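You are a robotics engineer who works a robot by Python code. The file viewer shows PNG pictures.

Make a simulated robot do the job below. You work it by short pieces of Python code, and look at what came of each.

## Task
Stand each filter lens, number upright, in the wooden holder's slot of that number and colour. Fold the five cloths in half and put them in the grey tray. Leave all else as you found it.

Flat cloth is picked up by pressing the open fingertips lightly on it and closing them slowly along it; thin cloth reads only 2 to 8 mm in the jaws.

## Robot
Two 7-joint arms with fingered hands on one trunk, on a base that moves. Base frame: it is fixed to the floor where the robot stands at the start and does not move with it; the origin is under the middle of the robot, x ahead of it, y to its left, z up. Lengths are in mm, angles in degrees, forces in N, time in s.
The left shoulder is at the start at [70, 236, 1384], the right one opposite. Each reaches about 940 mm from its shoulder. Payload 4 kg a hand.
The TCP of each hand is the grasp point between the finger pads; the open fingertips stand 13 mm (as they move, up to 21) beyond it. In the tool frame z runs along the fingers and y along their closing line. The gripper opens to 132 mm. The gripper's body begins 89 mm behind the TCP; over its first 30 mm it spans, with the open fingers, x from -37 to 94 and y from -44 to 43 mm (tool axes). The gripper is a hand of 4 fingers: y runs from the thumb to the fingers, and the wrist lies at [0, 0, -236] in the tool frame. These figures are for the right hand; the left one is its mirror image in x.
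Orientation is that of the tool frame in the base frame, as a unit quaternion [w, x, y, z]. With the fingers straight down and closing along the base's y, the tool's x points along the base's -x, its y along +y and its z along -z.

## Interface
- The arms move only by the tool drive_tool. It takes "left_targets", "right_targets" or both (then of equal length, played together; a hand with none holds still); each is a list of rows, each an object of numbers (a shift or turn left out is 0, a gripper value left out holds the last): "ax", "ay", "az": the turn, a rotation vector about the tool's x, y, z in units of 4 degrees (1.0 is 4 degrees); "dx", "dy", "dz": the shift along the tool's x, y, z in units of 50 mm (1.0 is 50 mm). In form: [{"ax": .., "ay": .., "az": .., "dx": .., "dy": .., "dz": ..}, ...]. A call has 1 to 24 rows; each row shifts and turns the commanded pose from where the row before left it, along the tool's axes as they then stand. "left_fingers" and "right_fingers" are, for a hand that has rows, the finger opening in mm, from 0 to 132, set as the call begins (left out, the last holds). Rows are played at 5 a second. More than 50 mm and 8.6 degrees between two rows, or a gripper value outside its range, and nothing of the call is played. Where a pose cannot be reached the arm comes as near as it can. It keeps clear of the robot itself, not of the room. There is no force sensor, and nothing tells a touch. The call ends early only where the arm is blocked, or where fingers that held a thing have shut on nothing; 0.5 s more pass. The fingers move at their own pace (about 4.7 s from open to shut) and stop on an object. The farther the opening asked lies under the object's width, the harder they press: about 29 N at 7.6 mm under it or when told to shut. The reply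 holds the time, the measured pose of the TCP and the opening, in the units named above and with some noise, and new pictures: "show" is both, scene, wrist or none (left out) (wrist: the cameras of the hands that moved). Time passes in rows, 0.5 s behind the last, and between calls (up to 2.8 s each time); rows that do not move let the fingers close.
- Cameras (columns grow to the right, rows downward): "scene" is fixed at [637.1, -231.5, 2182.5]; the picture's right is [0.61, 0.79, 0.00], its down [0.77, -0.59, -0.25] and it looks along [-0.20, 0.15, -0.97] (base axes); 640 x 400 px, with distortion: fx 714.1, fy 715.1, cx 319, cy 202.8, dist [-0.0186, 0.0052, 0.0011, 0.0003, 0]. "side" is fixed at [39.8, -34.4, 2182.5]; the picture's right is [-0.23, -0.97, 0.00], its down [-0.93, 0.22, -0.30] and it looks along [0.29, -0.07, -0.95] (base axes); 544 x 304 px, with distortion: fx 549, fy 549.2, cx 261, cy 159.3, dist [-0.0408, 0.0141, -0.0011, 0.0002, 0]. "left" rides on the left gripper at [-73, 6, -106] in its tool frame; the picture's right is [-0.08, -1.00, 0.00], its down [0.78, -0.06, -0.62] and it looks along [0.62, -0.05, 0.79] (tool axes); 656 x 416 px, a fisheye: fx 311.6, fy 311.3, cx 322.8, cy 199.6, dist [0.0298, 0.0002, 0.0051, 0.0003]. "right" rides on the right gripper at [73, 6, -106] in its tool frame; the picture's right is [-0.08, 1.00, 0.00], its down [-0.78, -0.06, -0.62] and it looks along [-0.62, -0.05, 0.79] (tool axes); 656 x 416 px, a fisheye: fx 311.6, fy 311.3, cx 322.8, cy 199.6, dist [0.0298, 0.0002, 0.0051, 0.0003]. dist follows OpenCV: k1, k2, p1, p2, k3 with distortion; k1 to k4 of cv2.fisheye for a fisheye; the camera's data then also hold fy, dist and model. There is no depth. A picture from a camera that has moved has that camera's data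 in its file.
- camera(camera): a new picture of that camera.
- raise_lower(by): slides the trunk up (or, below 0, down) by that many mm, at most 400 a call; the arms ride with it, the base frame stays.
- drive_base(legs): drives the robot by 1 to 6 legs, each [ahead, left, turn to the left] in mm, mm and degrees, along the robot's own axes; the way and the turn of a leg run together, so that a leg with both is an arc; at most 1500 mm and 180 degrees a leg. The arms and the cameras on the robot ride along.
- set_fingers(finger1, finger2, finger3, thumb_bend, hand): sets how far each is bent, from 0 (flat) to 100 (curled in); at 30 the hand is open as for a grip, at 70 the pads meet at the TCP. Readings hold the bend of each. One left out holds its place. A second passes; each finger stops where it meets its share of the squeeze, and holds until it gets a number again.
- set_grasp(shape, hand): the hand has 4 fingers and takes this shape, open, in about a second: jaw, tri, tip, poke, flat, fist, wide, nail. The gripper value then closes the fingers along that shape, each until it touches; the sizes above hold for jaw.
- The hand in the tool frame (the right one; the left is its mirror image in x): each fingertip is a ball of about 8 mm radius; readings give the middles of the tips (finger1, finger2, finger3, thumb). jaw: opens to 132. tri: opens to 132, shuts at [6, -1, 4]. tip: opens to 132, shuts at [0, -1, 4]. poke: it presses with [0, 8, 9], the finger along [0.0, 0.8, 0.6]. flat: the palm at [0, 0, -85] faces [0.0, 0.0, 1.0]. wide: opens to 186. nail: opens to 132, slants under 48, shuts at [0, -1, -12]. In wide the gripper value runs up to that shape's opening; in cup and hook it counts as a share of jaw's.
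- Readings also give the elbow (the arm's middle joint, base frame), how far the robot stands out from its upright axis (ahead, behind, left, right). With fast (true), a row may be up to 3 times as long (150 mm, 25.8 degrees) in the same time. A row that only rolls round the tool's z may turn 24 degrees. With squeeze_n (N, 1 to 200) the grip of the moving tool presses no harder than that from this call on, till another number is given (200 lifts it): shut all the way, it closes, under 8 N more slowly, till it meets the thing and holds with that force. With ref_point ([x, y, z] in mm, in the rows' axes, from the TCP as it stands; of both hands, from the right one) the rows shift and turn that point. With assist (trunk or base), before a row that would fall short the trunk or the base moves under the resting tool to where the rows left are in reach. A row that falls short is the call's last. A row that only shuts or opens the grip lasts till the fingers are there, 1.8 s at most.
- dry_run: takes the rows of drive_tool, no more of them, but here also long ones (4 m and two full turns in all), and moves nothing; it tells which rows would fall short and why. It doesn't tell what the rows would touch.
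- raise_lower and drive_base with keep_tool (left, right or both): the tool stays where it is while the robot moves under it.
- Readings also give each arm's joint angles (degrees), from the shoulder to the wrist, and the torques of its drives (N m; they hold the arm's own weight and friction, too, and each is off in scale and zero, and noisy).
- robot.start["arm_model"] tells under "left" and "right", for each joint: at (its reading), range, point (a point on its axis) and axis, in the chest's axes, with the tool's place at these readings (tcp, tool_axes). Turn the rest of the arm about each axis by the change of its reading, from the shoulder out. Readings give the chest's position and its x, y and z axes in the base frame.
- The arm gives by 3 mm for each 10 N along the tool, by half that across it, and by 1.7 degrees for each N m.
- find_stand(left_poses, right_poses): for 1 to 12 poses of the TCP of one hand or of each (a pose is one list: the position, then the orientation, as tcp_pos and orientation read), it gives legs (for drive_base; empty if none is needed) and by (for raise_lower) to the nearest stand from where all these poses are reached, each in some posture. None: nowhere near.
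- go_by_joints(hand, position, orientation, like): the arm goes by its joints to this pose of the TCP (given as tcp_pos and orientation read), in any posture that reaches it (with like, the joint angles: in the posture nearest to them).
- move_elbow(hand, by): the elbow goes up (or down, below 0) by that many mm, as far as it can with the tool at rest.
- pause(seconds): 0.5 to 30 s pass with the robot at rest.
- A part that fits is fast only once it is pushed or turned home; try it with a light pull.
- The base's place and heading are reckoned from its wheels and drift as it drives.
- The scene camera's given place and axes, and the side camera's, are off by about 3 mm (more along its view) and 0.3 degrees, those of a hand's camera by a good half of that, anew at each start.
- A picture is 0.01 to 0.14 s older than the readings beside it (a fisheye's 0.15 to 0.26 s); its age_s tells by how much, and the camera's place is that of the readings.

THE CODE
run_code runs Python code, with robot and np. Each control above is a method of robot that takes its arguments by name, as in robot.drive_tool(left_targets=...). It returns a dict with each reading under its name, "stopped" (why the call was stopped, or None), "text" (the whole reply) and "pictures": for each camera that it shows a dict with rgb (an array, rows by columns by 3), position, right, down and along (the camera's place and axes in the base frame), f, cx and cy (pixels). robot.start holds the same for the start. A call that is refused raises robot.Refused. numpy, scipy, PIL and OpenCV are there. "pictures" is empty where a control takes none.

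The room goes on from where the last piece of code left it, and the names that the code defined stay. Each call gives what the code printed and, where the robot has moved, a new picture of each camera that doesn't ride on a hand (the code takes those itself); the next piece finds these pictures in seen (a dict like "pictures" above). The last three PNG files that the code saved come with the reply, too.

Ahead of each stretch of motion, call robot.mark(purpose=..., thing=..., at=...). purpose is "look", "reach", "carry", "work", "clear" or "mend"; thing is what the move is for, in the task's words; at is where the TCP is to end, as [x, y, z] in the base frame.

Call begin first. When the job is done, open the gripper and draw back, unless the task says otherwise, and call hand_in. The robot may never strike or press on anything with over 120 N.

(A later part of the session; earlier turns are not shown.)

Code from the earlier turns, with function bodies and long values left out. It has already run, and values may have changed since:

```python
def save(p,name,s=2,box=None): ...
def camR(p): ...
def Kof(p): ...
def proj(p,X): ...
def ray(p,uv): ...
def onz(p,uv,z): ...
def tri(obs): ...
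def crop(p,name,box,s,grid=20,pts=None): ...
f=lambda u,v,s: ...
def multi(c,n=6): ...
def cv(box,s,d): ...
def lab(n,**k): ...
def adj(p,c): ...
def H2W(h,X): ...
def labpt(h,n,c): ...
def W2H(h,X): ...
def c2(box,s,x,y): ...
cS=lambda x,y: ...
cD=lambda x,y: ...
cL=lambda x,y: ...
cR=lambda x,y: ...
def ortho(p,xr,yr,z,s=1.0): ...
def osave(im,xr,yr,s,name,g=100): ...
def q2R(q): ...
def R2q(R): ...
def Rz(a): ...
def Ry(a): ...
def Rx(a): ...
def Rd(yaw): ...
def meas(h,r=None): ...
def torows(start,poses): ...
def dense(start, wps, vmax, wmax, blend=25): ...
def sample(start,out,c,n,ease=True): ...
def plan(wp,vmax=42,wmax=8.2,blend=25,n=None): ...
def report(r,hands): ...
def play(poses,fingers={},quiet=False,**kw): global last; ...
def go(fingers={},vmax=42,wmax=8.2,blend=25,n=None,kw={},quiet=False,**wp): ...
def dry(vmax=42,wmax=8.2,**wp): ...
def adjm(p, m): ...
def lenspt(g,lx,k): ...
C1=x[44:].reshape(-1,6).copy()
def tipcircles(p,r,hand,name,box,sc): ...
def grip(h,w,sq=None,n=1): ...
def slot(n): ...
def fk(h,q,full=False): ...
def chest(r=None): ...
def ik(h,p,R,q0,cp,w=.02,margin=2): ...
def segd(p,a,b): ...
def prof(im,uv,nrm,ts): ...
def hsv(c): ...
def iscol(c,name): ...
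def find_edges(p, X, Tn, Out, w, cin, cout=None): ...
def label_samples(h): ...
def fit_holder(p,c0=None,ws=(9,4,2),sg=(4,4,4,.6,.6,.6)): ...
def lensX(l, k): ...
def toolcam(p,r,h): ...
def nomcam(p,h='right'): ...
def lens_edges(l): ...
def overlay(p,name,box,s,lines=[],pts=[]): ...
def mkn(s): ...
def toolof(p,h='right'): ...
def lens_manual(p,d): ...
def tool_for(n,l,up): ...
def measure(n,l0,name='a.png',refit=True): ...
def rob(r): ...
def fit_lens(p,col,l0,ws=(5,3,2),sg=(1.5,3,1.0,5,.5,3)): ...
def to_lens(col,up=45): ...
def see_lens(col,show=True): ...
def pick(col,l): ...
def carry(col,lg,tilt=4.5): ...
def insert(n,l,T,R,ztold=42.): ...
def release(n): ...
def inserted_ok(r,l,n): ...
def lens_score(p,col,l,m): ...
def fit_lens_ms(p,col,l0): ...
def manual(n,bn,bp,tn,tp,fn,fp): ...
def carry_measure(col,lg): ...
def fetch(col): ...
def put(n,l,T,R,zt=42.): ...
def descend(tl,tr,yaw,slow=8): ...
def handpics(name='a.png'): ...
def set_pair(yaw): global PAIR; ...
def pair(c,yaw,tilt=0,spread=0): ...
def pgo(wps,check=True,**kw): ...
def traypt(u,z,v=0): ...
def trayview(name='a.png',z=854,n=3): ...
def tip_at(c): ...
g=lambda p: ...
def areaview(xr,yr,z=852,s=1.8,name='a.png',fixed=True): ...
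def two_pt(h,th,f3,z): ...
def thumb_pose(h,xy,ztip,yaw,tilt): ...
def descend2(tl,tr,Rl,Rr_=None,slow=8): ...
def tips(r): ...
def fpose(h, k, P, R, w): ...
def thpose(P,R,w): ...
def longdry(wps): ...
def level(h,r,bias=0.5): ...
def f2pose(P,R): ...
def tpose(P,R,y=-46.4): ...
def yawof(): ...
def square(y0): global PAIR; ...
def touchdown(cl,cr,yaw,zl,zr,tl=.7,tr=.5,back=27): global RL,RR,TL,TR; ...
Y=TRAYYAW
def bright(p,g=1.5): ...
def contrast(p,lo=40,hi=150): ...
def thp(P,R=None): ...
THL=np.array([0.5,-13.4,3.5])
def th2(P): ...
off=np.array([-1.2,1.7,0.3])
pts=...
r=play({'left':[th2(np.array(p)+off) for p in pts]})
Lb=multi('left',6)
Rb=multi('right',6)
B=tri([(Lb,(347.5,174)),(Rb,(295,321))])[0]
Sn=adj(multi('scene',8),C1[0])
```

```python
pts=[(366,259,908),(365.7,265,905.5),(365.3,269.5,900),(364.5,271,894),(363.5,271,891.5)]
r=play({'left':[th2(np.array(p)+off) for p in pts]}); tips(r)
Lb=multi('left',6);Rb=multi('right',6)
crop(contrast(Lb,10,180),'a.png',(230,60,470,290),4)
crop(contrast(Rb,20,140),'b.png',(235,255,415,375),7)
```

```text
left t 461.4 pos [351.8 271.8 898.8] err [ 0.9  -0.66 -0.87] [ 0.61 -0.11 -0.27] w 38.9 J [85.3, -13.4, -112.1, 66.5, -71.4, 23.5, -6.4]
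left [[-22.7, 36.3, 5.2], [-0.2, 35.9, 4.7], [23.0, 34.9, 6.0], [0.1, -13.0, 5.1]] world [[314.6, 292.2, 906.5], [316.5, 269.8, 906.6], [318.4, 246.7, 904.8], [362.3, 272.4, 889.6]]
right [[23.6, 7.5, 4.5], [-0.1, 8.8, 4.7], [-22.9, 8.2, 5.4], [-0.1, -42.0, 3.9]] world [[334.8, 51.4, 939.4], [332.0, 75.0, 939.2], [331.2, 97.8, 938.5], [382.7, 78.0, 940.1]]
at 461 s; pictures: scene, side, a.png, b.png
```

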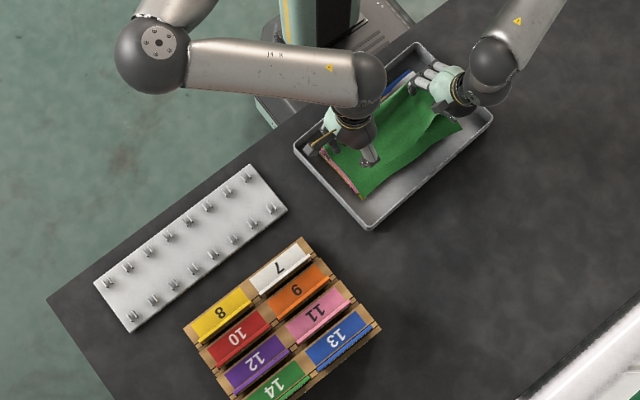

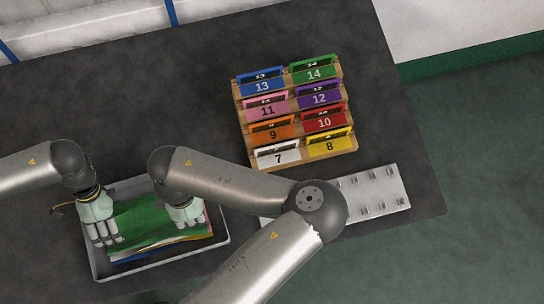

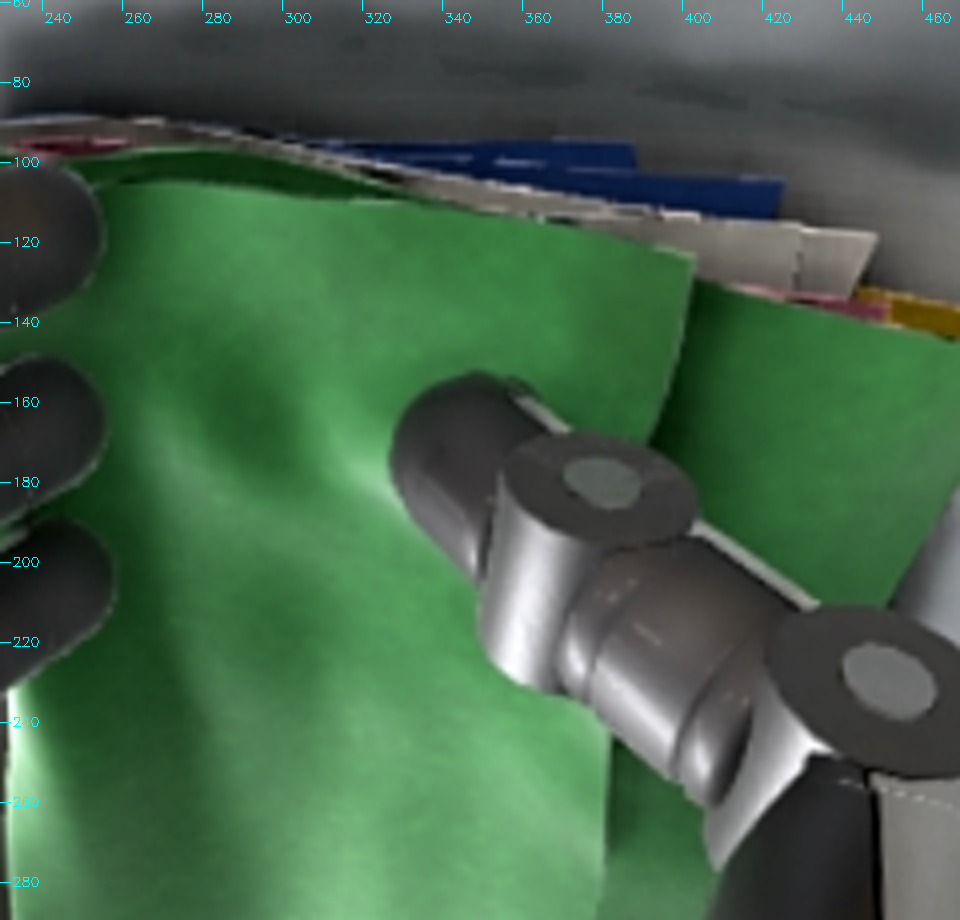

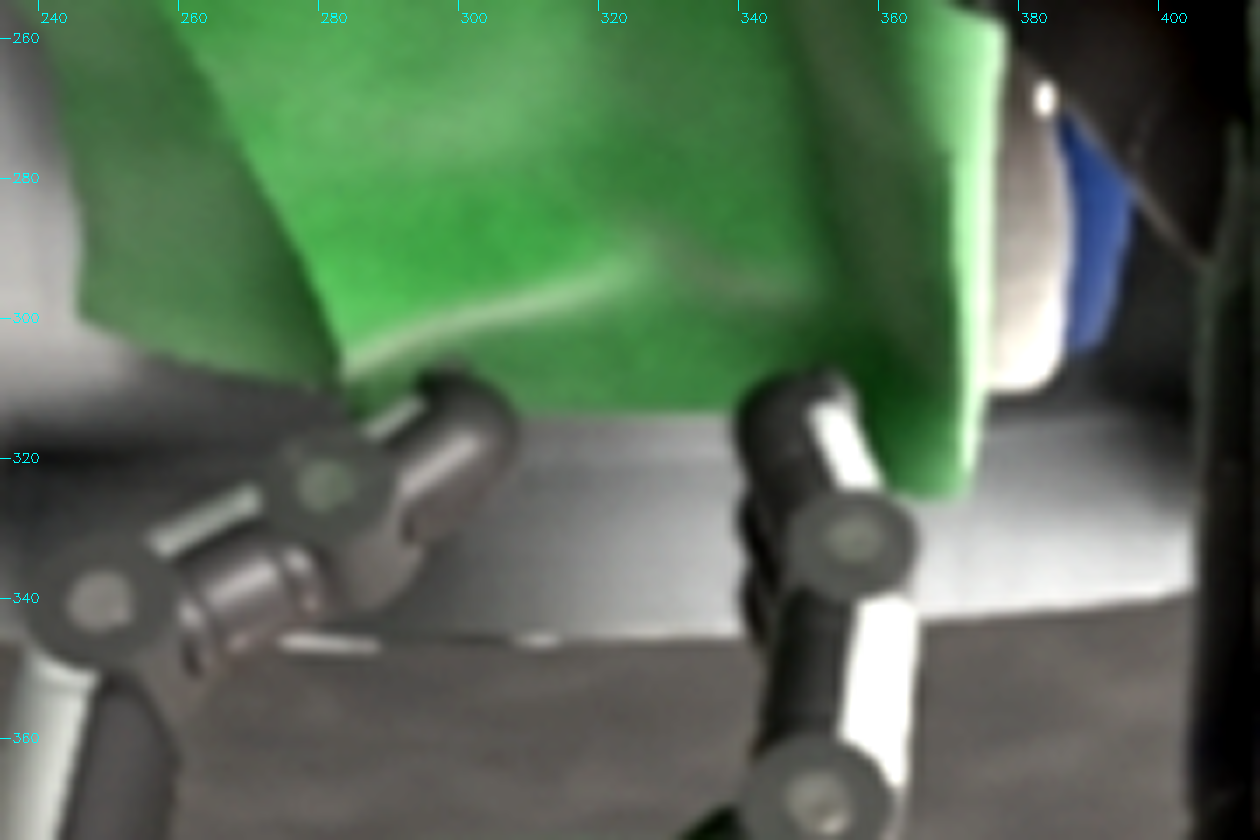

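```python
robot.mark(purpose='mend',thing='green cloth',at=[350,260,906])
pts=[(368,270,895),(382,263,897),(392,259.5,892),(392,259,883),(389,259,880.3),(385.5,258.8,880.5),(383,258.6,883.5),(380.5,258.4,887.5),(377,258.3,891.5),(372.5,258.5,895.5),(367,259,898.5)]
r=play({'left':[th2(np.array(p)+off) for p in pts]}); tips(r)
Lb=multi('left',6);Rb=multi('right',6)
crop(contrast(Lb,10,180),'a.png',(230,60,470,290),4)
crop(contrast(Rb,20,140),'b.png',(235,255,415,375),7)
```

```text
left t 464.0 pos [355.3 260.2 906.1] err [ 0.9  -0.26 -0.57] [ 0.61 -0.11 -0.27] w 38.9 J [85.8, -15.6, -111.9, 63.4, -72.4, 24.9, -7.3]
left [[-22.7, 36.3, 5.2], [-0.2, 35.9, 4.7], [23.0, 34.9, 6.0], [0.1, -13.0, 5.1]] world [[318.1, 280.6, 913.8], [320.0, 258.2, 913.9], [321.9, 235.1, 912.1], [365.8, 260.8, 896.9]]
right [[23.6, 7.5, 4.5], [-0.1, 8.8, 4.7], [-22.9, 8.2, 5.4], [-0.1, -42.0, 3.9]] world [[334.8, 51.5, 939.4], [332.0, 75.1, 939.2], [331.2, 97.9, 938.5], [382.7, 78.1, 940.1]]
at 464 s; pictures: scene, side, a.png, b.png
```

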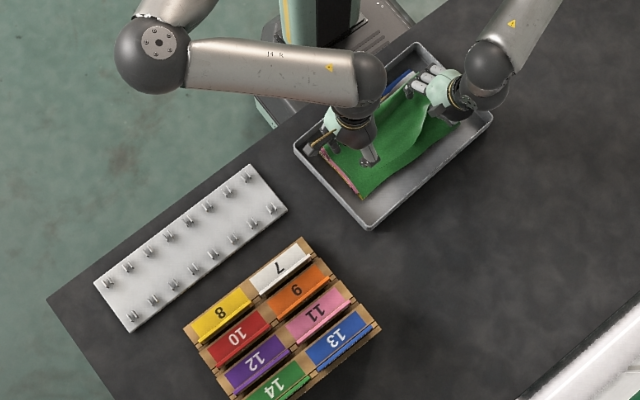

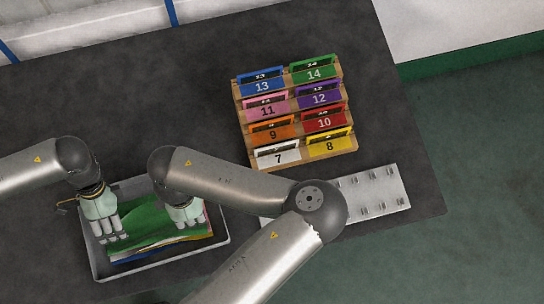

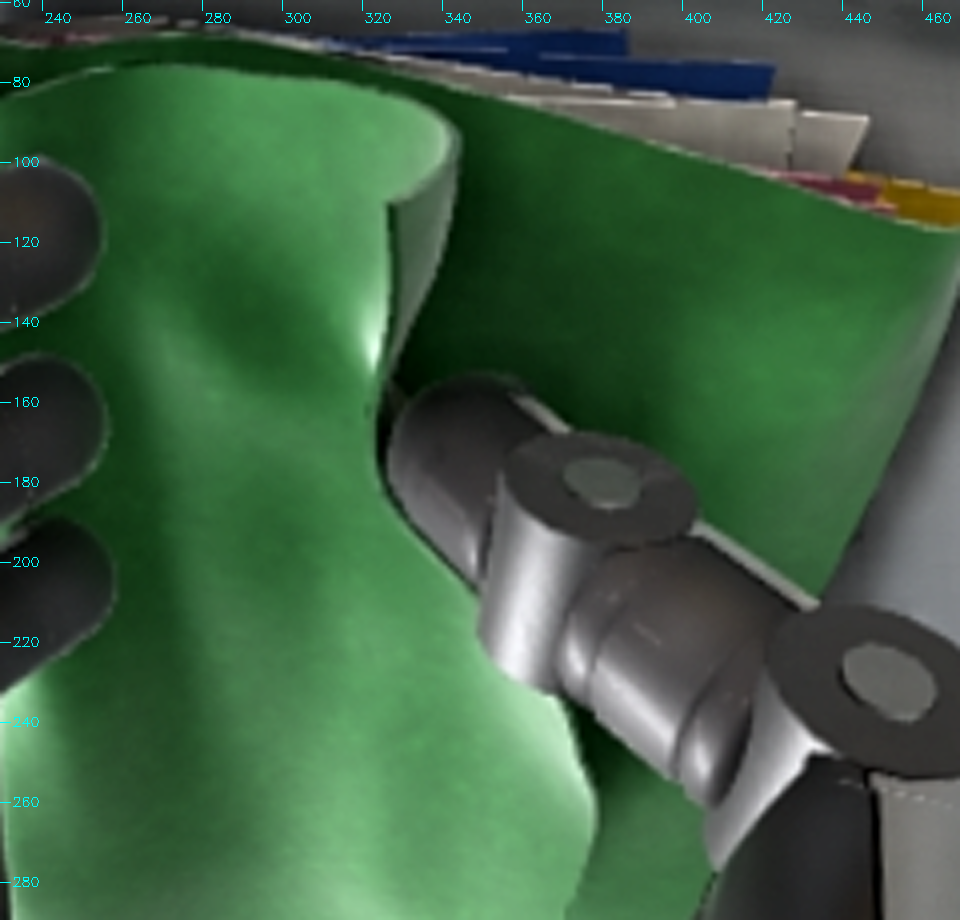

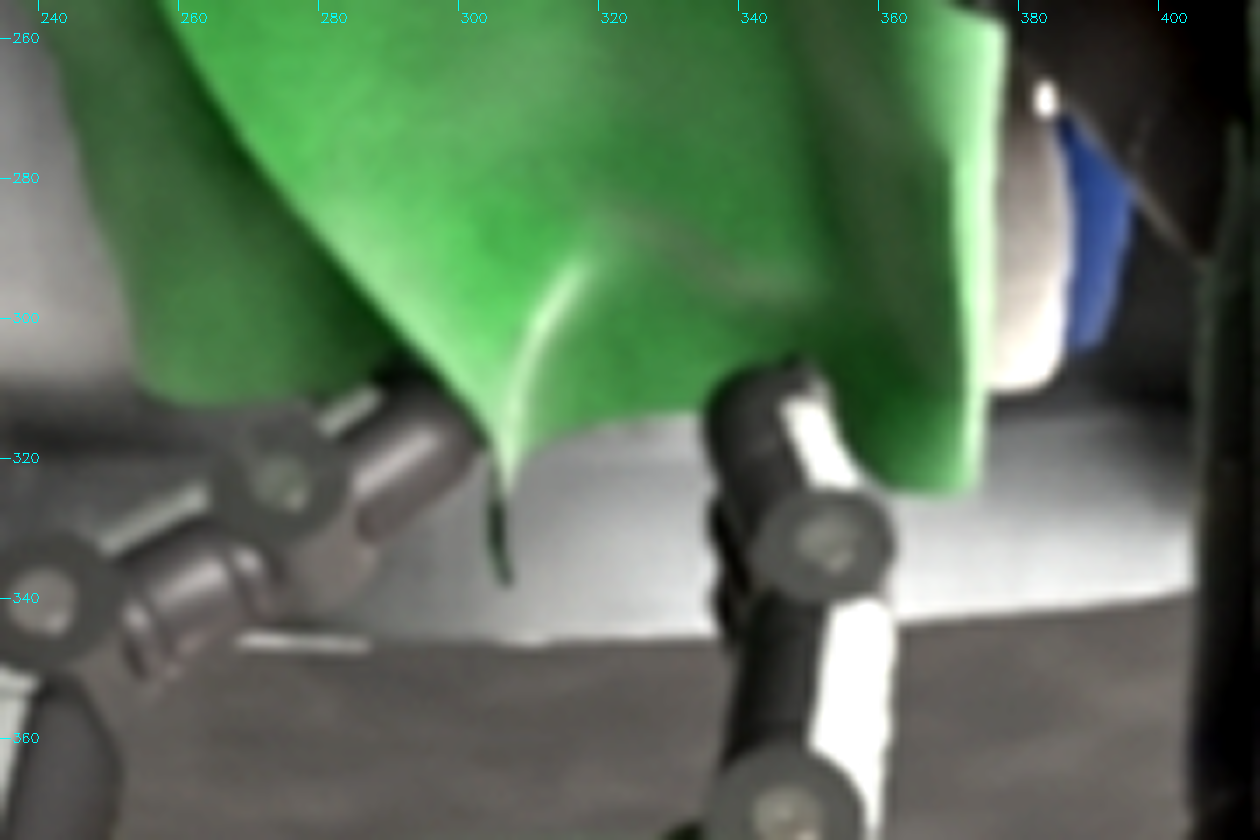

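```python
pts=[(363.5,260,899),(359.5,261.5,898),(356,263,895.5)]
r=play({'left':[th2(np.array(p)+off) for p in pts]}); tips(r)
Lb=multi('left',6);Rb=multi('right',6)
crop(contrast(Lb,10,180),'a.png',(230,60,520,290),4)
crop(contrast(Rb,20,140),'b.png',(235,255,415,375),7)
Sn=adj(multi('scene',8),C1[0]); crop(contrast(Sn,10,140),'c.png',(390,70,480,160),10,grid=10)
```

```text
left t 464.9 pos [344.  264.4 903.2] err [ 0.6  -0.06 -0.47] [ 0.61 -0.11 -0.27] w 38.9 J [85.2, -13.9, -111.0, 67.1, -72.1, 22.8, -5.3]
left [[-22.7, 36.3, 5.2], [-0.2, 35.9, 4.7], [23.0, 34.9, 6.0], [0.1, -13.0, 5.1]] world [[306.8, 284.8, 910.9], [308.7, 262.4, 911.0], [310.6, 239.3, 909.2], [354.5, 265.0, 894.0]]
right [[23.6, 7.5, 4.5], [-0.1, 8.8, 4.7], [-22.9, 8.2, 5.4], [-0.1, -42.0, 3.9]] world [[334.9, 51.4, 939.4], [332.1, 75.0, 939.2], [331.3, 97.8, 938.5], [382.8, 78.0, 940.1]]
at 465 s; pictures: scene, side, a.png, b.png, c.png
```

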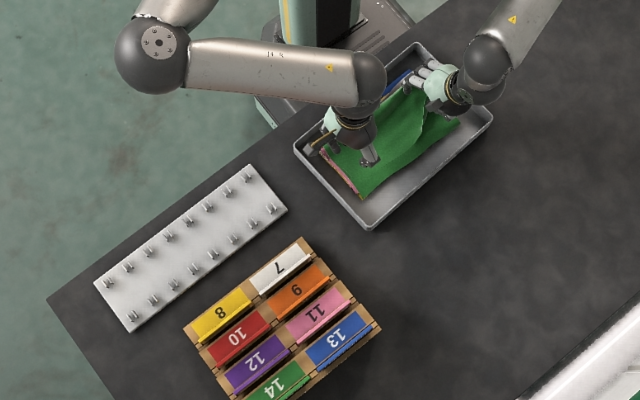

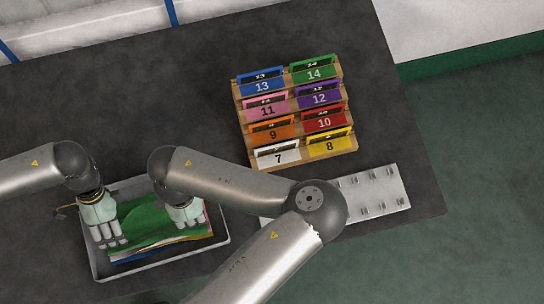

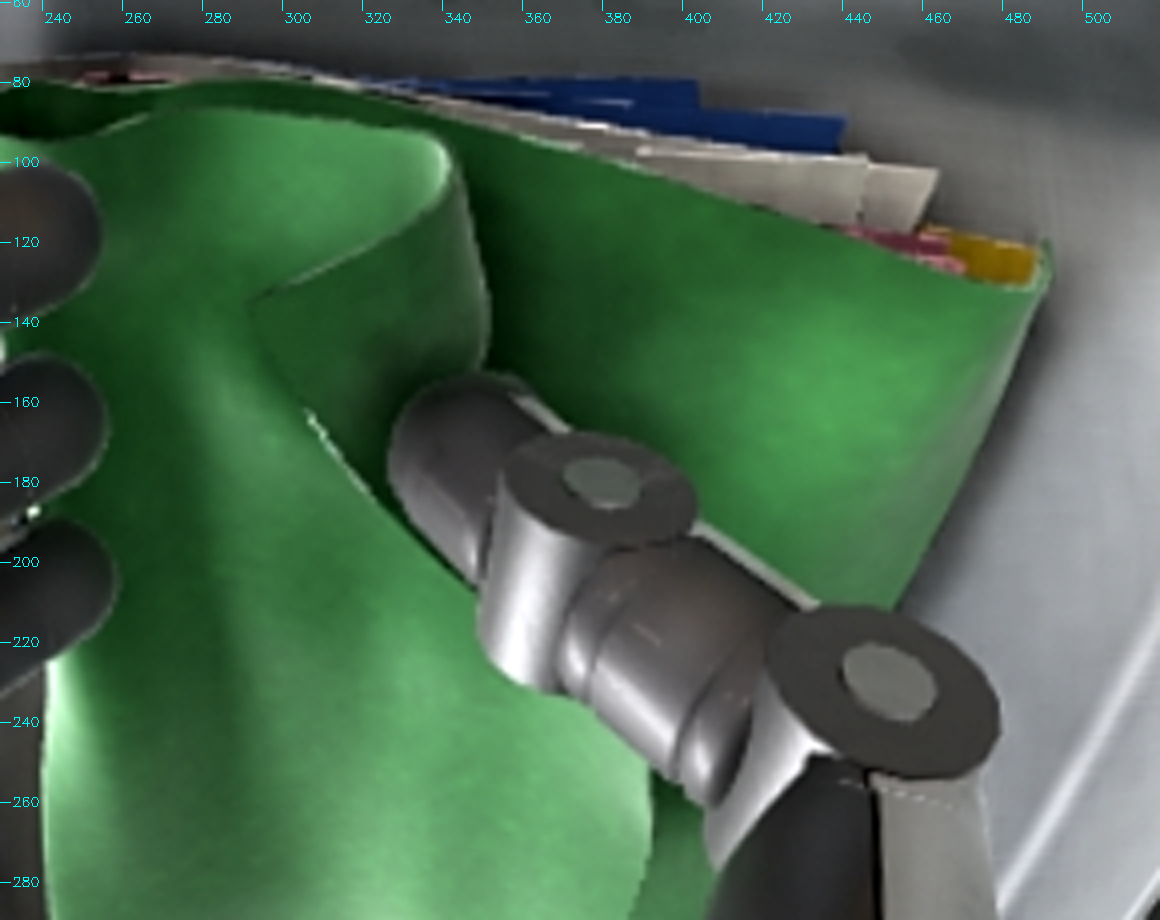

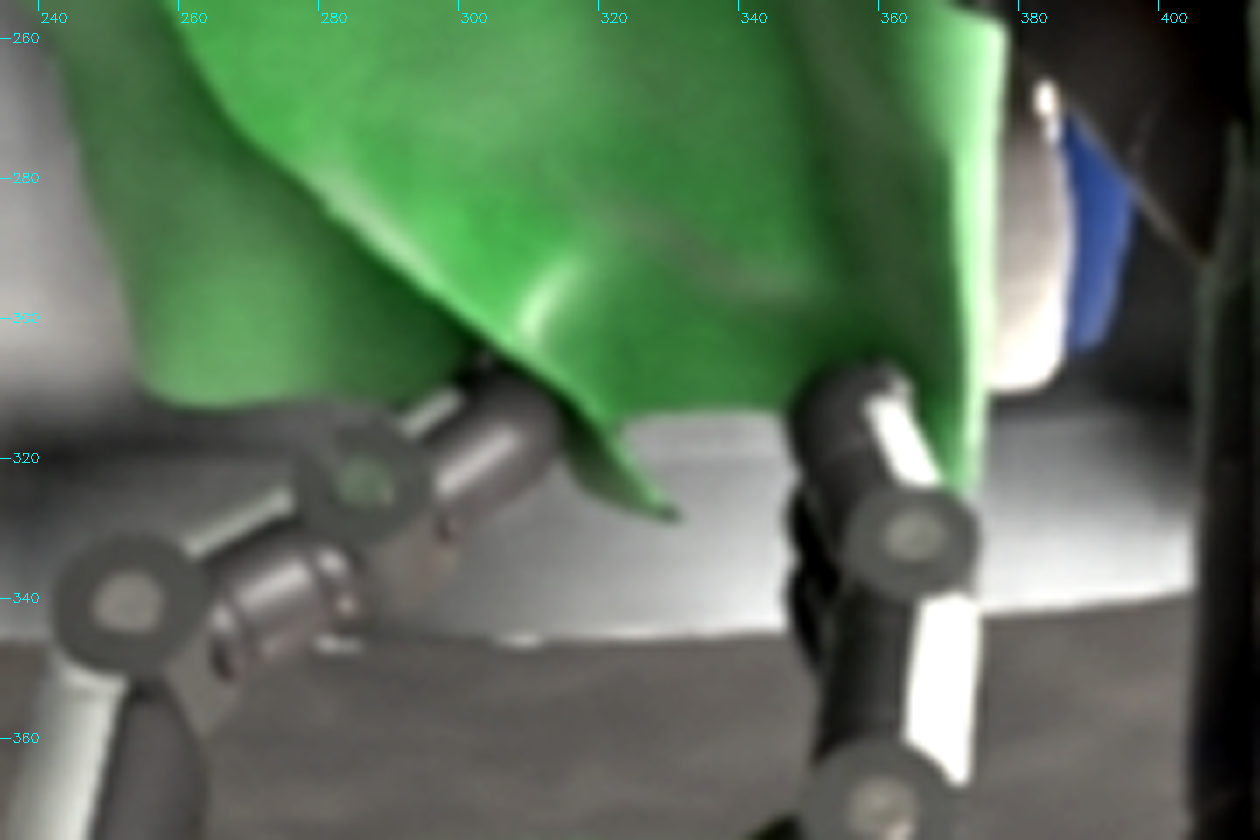

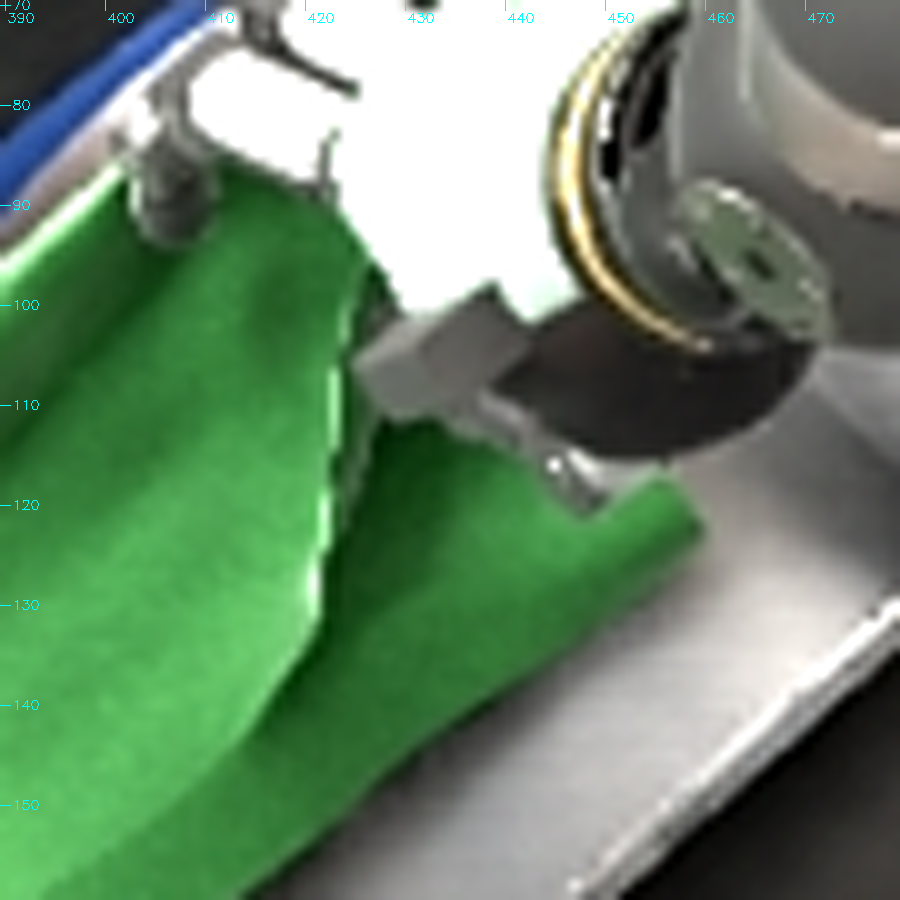

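```python
pts=[(355.5,266.5,895.5),(355,271,895.3),(354.8,275,895)]
r=play({'left':[th2(np.array(p)+off) for p in pts]}); tips(r)
Lb=multi('left',6);Rb=multi('right',6)
crop(contrast(Lb,10,180),'a.png',(230,60,520,290),4)
crop(contrast(Rb,20,140),'b.png',(235,255,415,375),7)
```

```text
left t 465.9 pos [342.5 275.5 902.3] err [ 0.3  -0.96 -0.87] [ 0.52 -0.18 -0.33] w 38.9 J [85.2, -11.7, -110.6, 70.1, -72.0, 21.6, -4.7]
left [[-22.7, 36.3, 5.2], [-0.2, 35.9, 4.7], [23.0, 34.9, 6.0], [0.1, -13.0, 5.1]] world [[305.3, 296.0, 909.9], [307.2, 273.6, 910.0], [309.0, 250.4, 908.3], [353.0, 276.1, 893.1]]
right [[23.6, 7.5, 4.5], [-0.1, 8.8, 4.7], [-22.9, 8.2, 5.4], [-0.1, -42.0, 3.9]] world [[334.9, 51.5, 939.4], [332.1, 75.1, 939.2], [331.3, 97.9, 938.5], [382.8, 78.1, 940.1]]
at 466 s; pictures: scene, side, a.png, b.png
```

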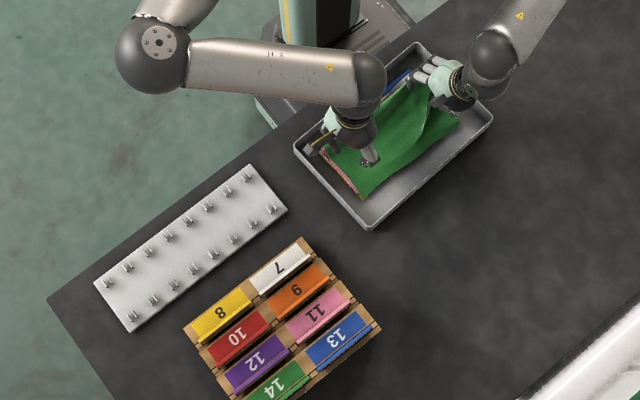

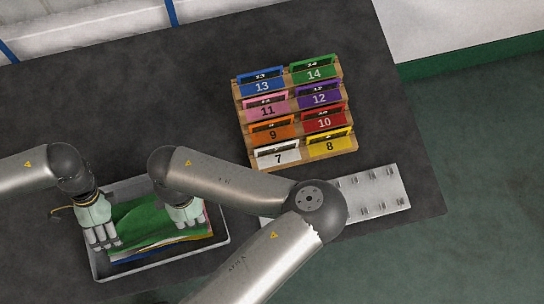

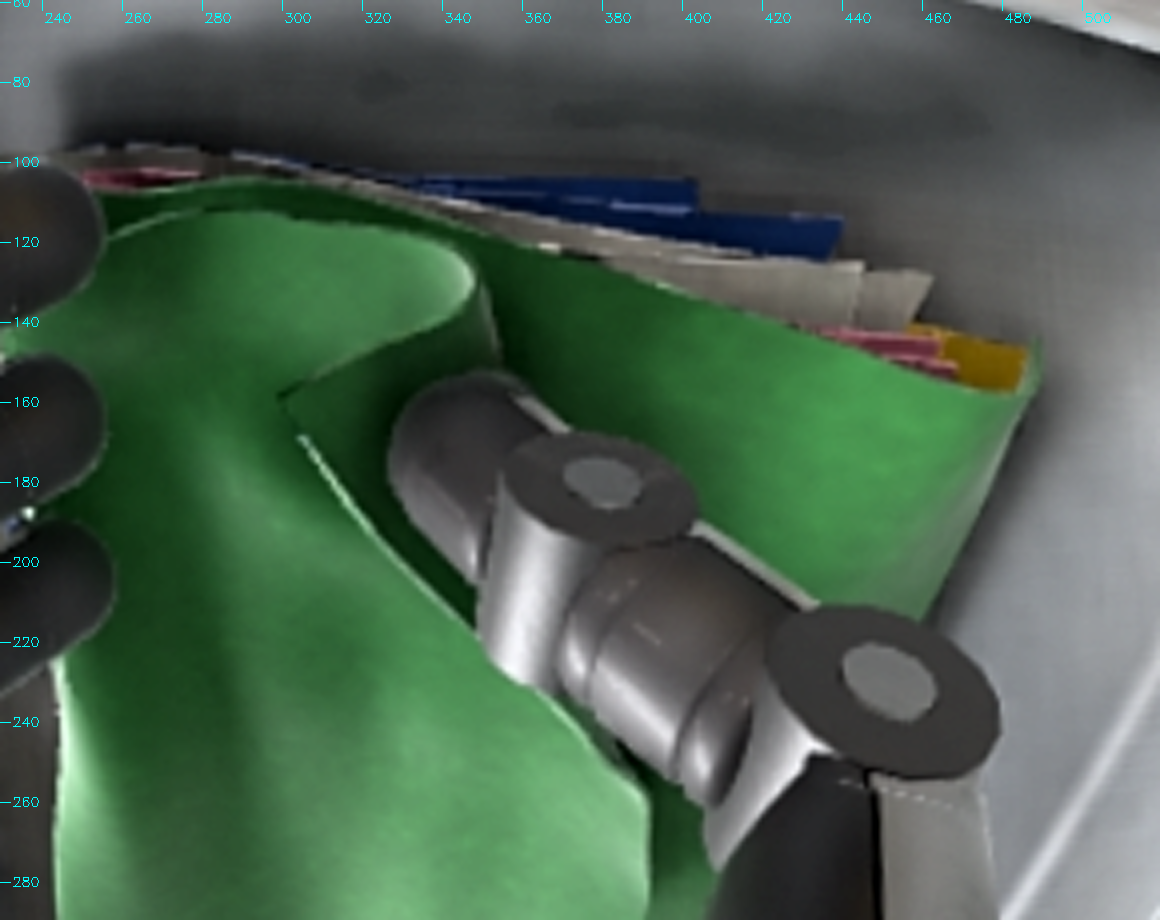

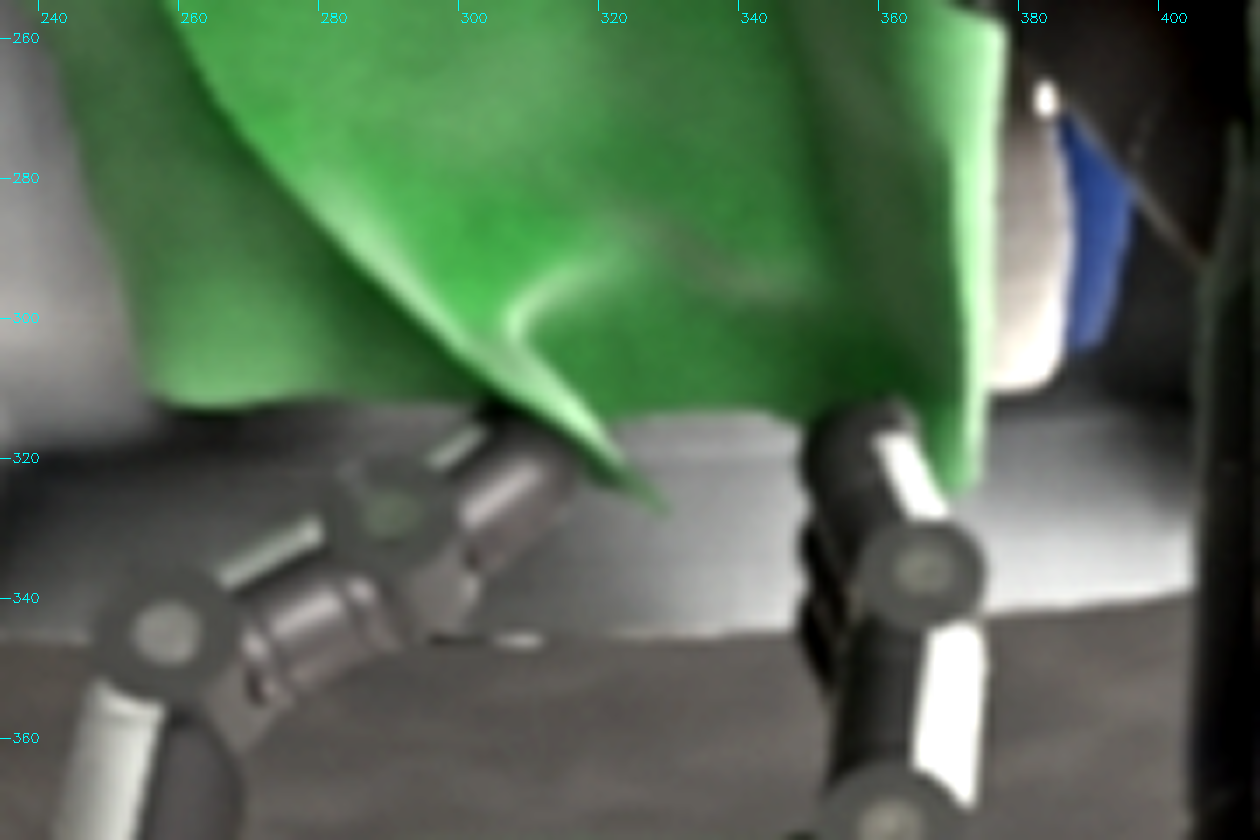

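```python
pts=[(357.5,275.2,894.5),(361,275.5,893.5),(364,276,892.5)]
r=play({'left':[th2(np.array(p)+off) for p in pts]}); tips(r)
Lb=multi('left',6);Rb=multi('right',6)
crop(contrast(Lb,10,180),'a.png',(230,60,520,290),4)
crop(contrast(Rb,20,140),'b.png',(235,255,415,375),7)
```

```text
left t 466.9 pos [352.4 276.8 900.4] err [ 1.   -0.66 -0.27] [ 0.61 -0.11 -0.27] w 38.9 J [85.2, -12.3, -111.4, 67.5, -72.0, 22.8, -6.6]
left [[-22.7, 36.3, 5.2], [-0.2, 35.9, 4.7], [23.0, 34.9, 6.0], [0.1, -13.0, 5.1]] world [[315.2, 297.2, 908.1], [317.1, 274.8, 908.2], [319.0, 251.7, 906.4], [362.9, 277.4, 891.2]]
right [[23.6, 7.5, 4.5], [-0.1, 8.8, 4.7], [-22.9, 8.2, 5.4], [-0.1, -42.0, 3.9]] world [[334.9, 51.4, 939.4], [332.1, 75.0, 939.2], [331.3, 97.8, 938.5], [382.8, 78.0, 940.1]]
at 467 s; pictures: scene, side, a.png, b.png
```

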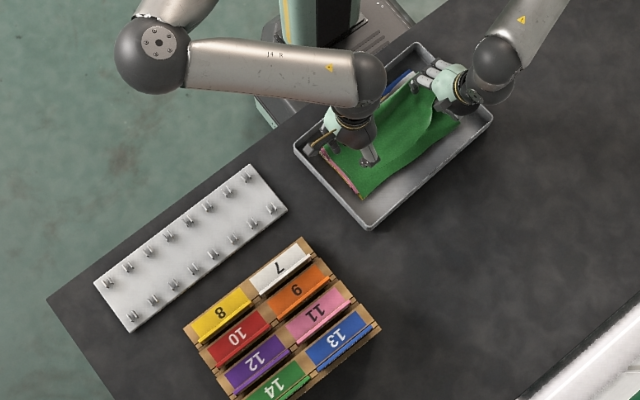

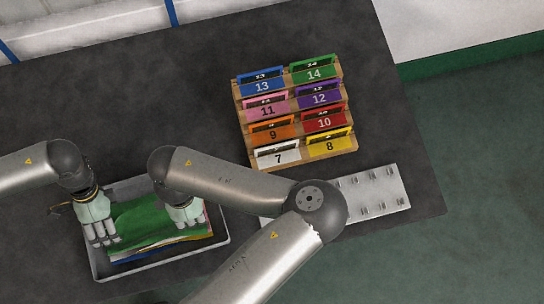

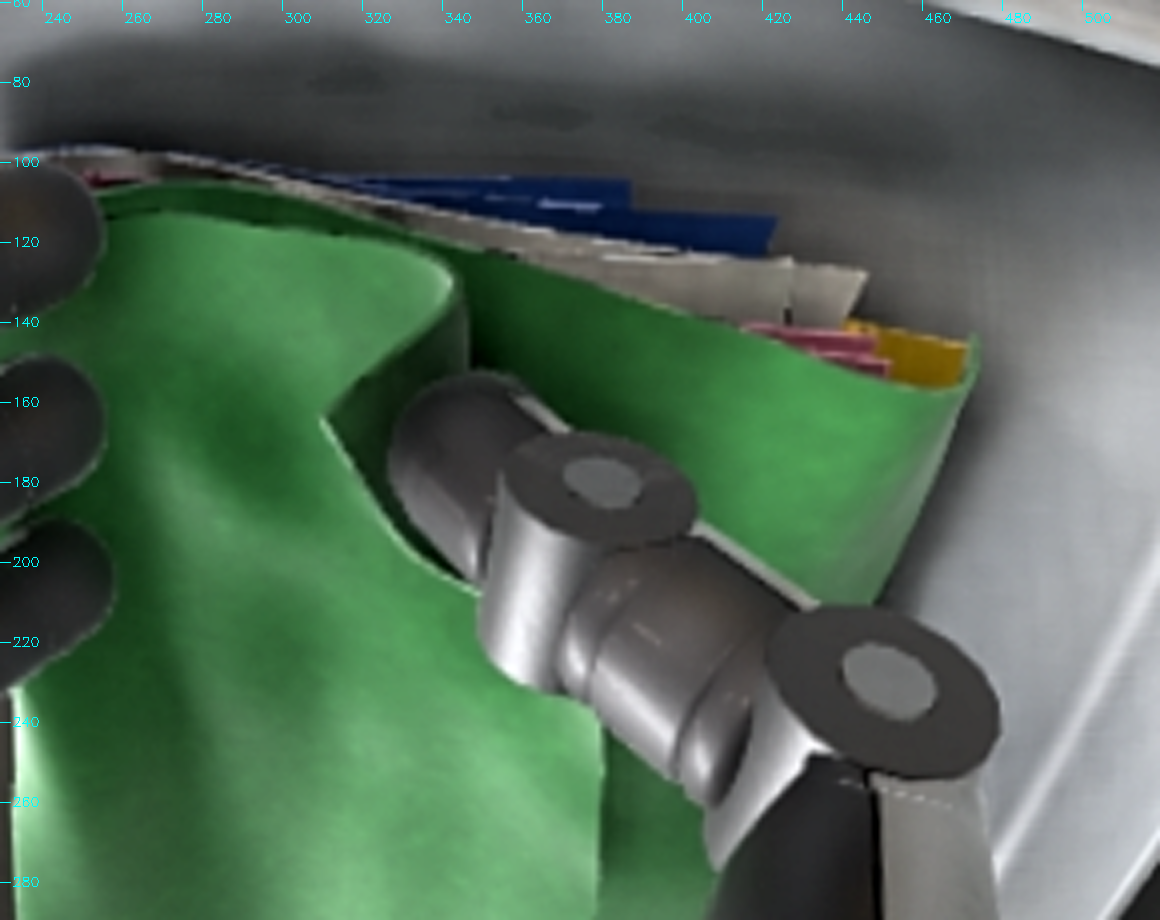

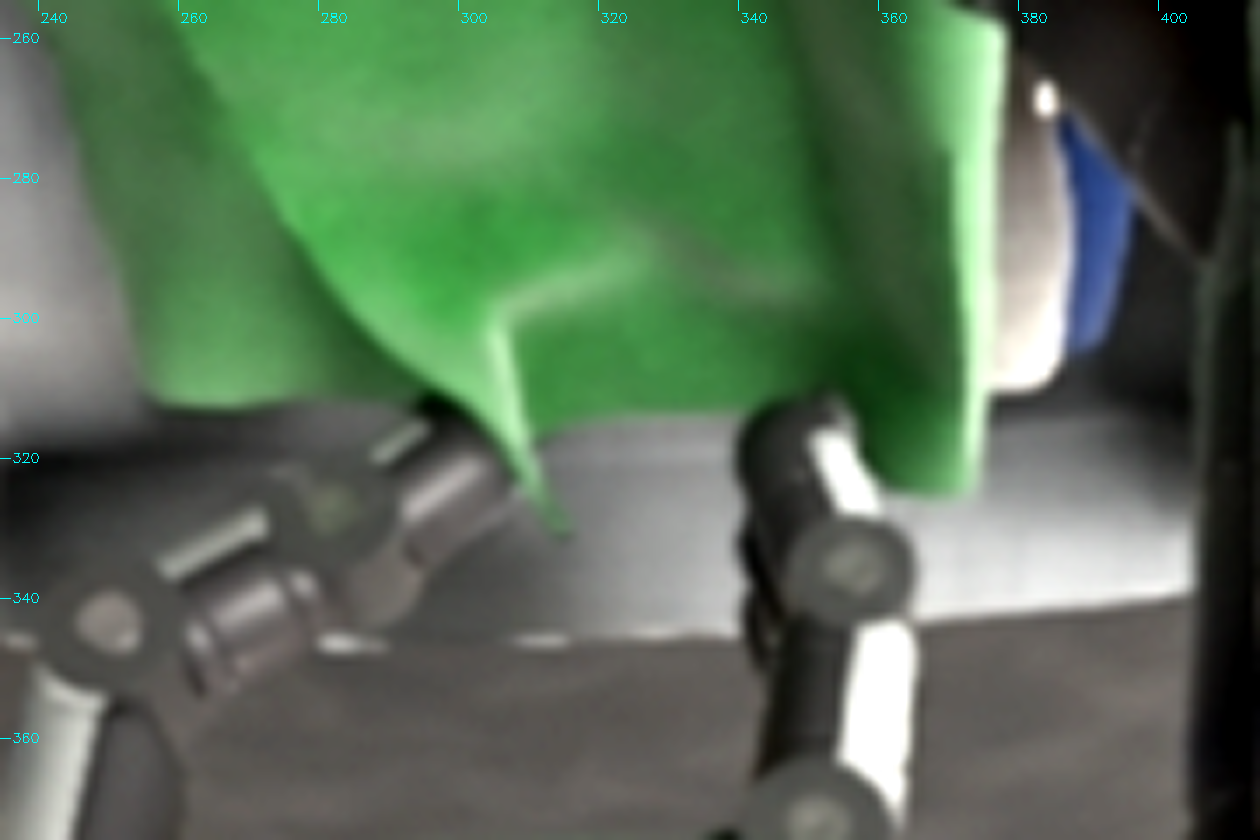

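```python
robot.mark(purpose='work',thing='green cloth',at=[353,277,897])
def th3(P,tl): 
    R=Rz(Y)@Ry(tl)@Rd(90); return np.array(P,float)+off-R@THL,R
r=play({'left':[th3((365,276,892.5),16),th3((366.5,276,892.3),11)]})
last=robot.set_fingers(finger1=70,finger2=76,finger3=70,hand='left'); tips(last); print(last['left_bend'])
Lb=multi('left',6);Rb=multi('right',6)
crop(contrast(Lb,10,180),'a.png',(230,60,520,290),4)
crop(contrast(Rb,20,140),'b.png',(235,255,415,375),7)
```

```text
left t 467.9 pos [352.7 276.3 898.5] err [-0.11 -1.09 -0.09] [0.36 0.38 0.17] w 38.9 J [86.2, -10.3, -110.2, 77.0, -70.1, 11.7, 1.1]
left [[-22.9, 9.0, 6.1], [-0.3, 3.2, 0.1], [22.6, 8.7, 4.7], [0.1, -14.3, 5.2]] world [[341.2, 298.7, 894.5], [349.6, 276.6, 899.1], [344.9, 253.3, 895.6], [365.8, 277.3, 890.7]]
right [[23.6, 7.5, 4.5], [-0.1, 8.8, 4.7], [-22.9, 8.2, 5.4], [-0.1, -42.0, 3.9]] world [[334.9, 51.4, 939.4], [332.1, 75.0, 939.2], [331.3, 97.8, 938.5], [382.8, 78.0, 940.1]]
[69.0, 73.0, 69.0, 68.0]
at 470 s; pictures: scene, side, a.png, b.png
```

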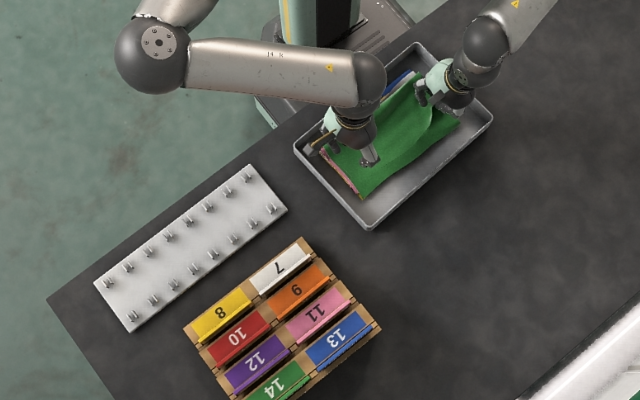

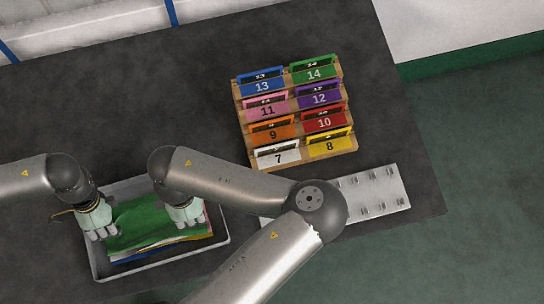

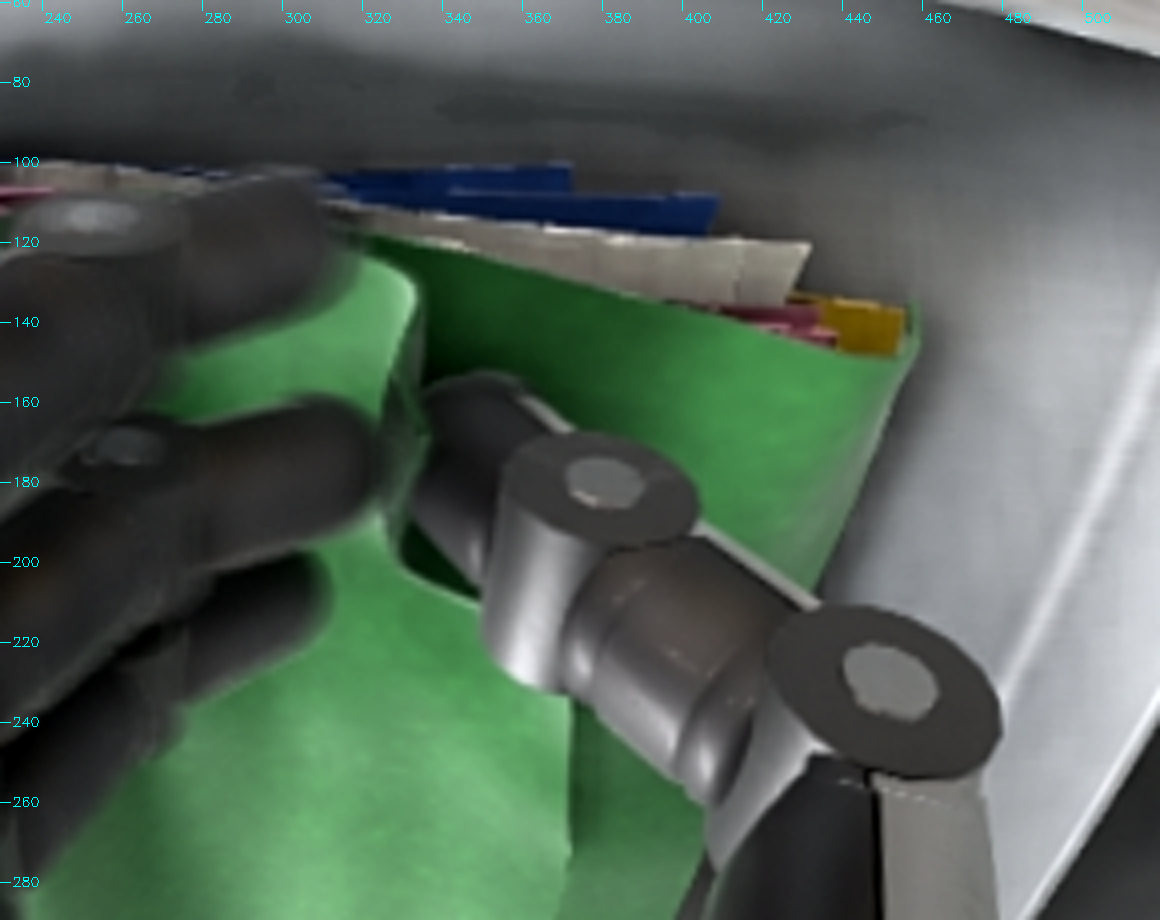

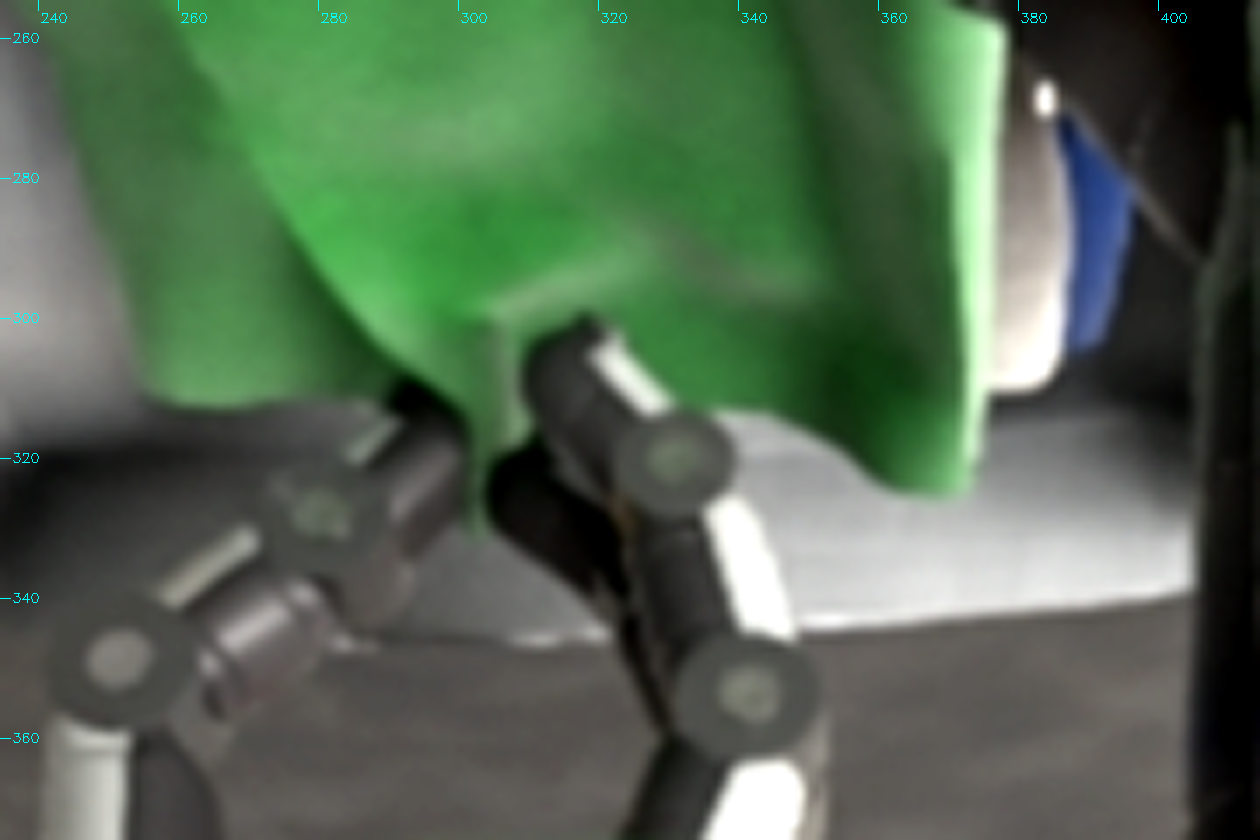

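```python
q=robot.camera(camera='left'); print([k for k in q.keys()]); print(q.get('left_fingertips'),q.get('left_bend'),q.get('left_gripper_width'))
Lb=multi('left',6);Rb=multi('right',6)
crop(contrast(Lb,10,180),'a.png',(260,110,400,240),7)
crop(contrast(Rb,20,140),'b.png',(265,285,355,355),12)
```

```text
['stopped', 'text', 'taken', 'pictures']
None None None
at 473 s; pictures: a.png, b.png
```

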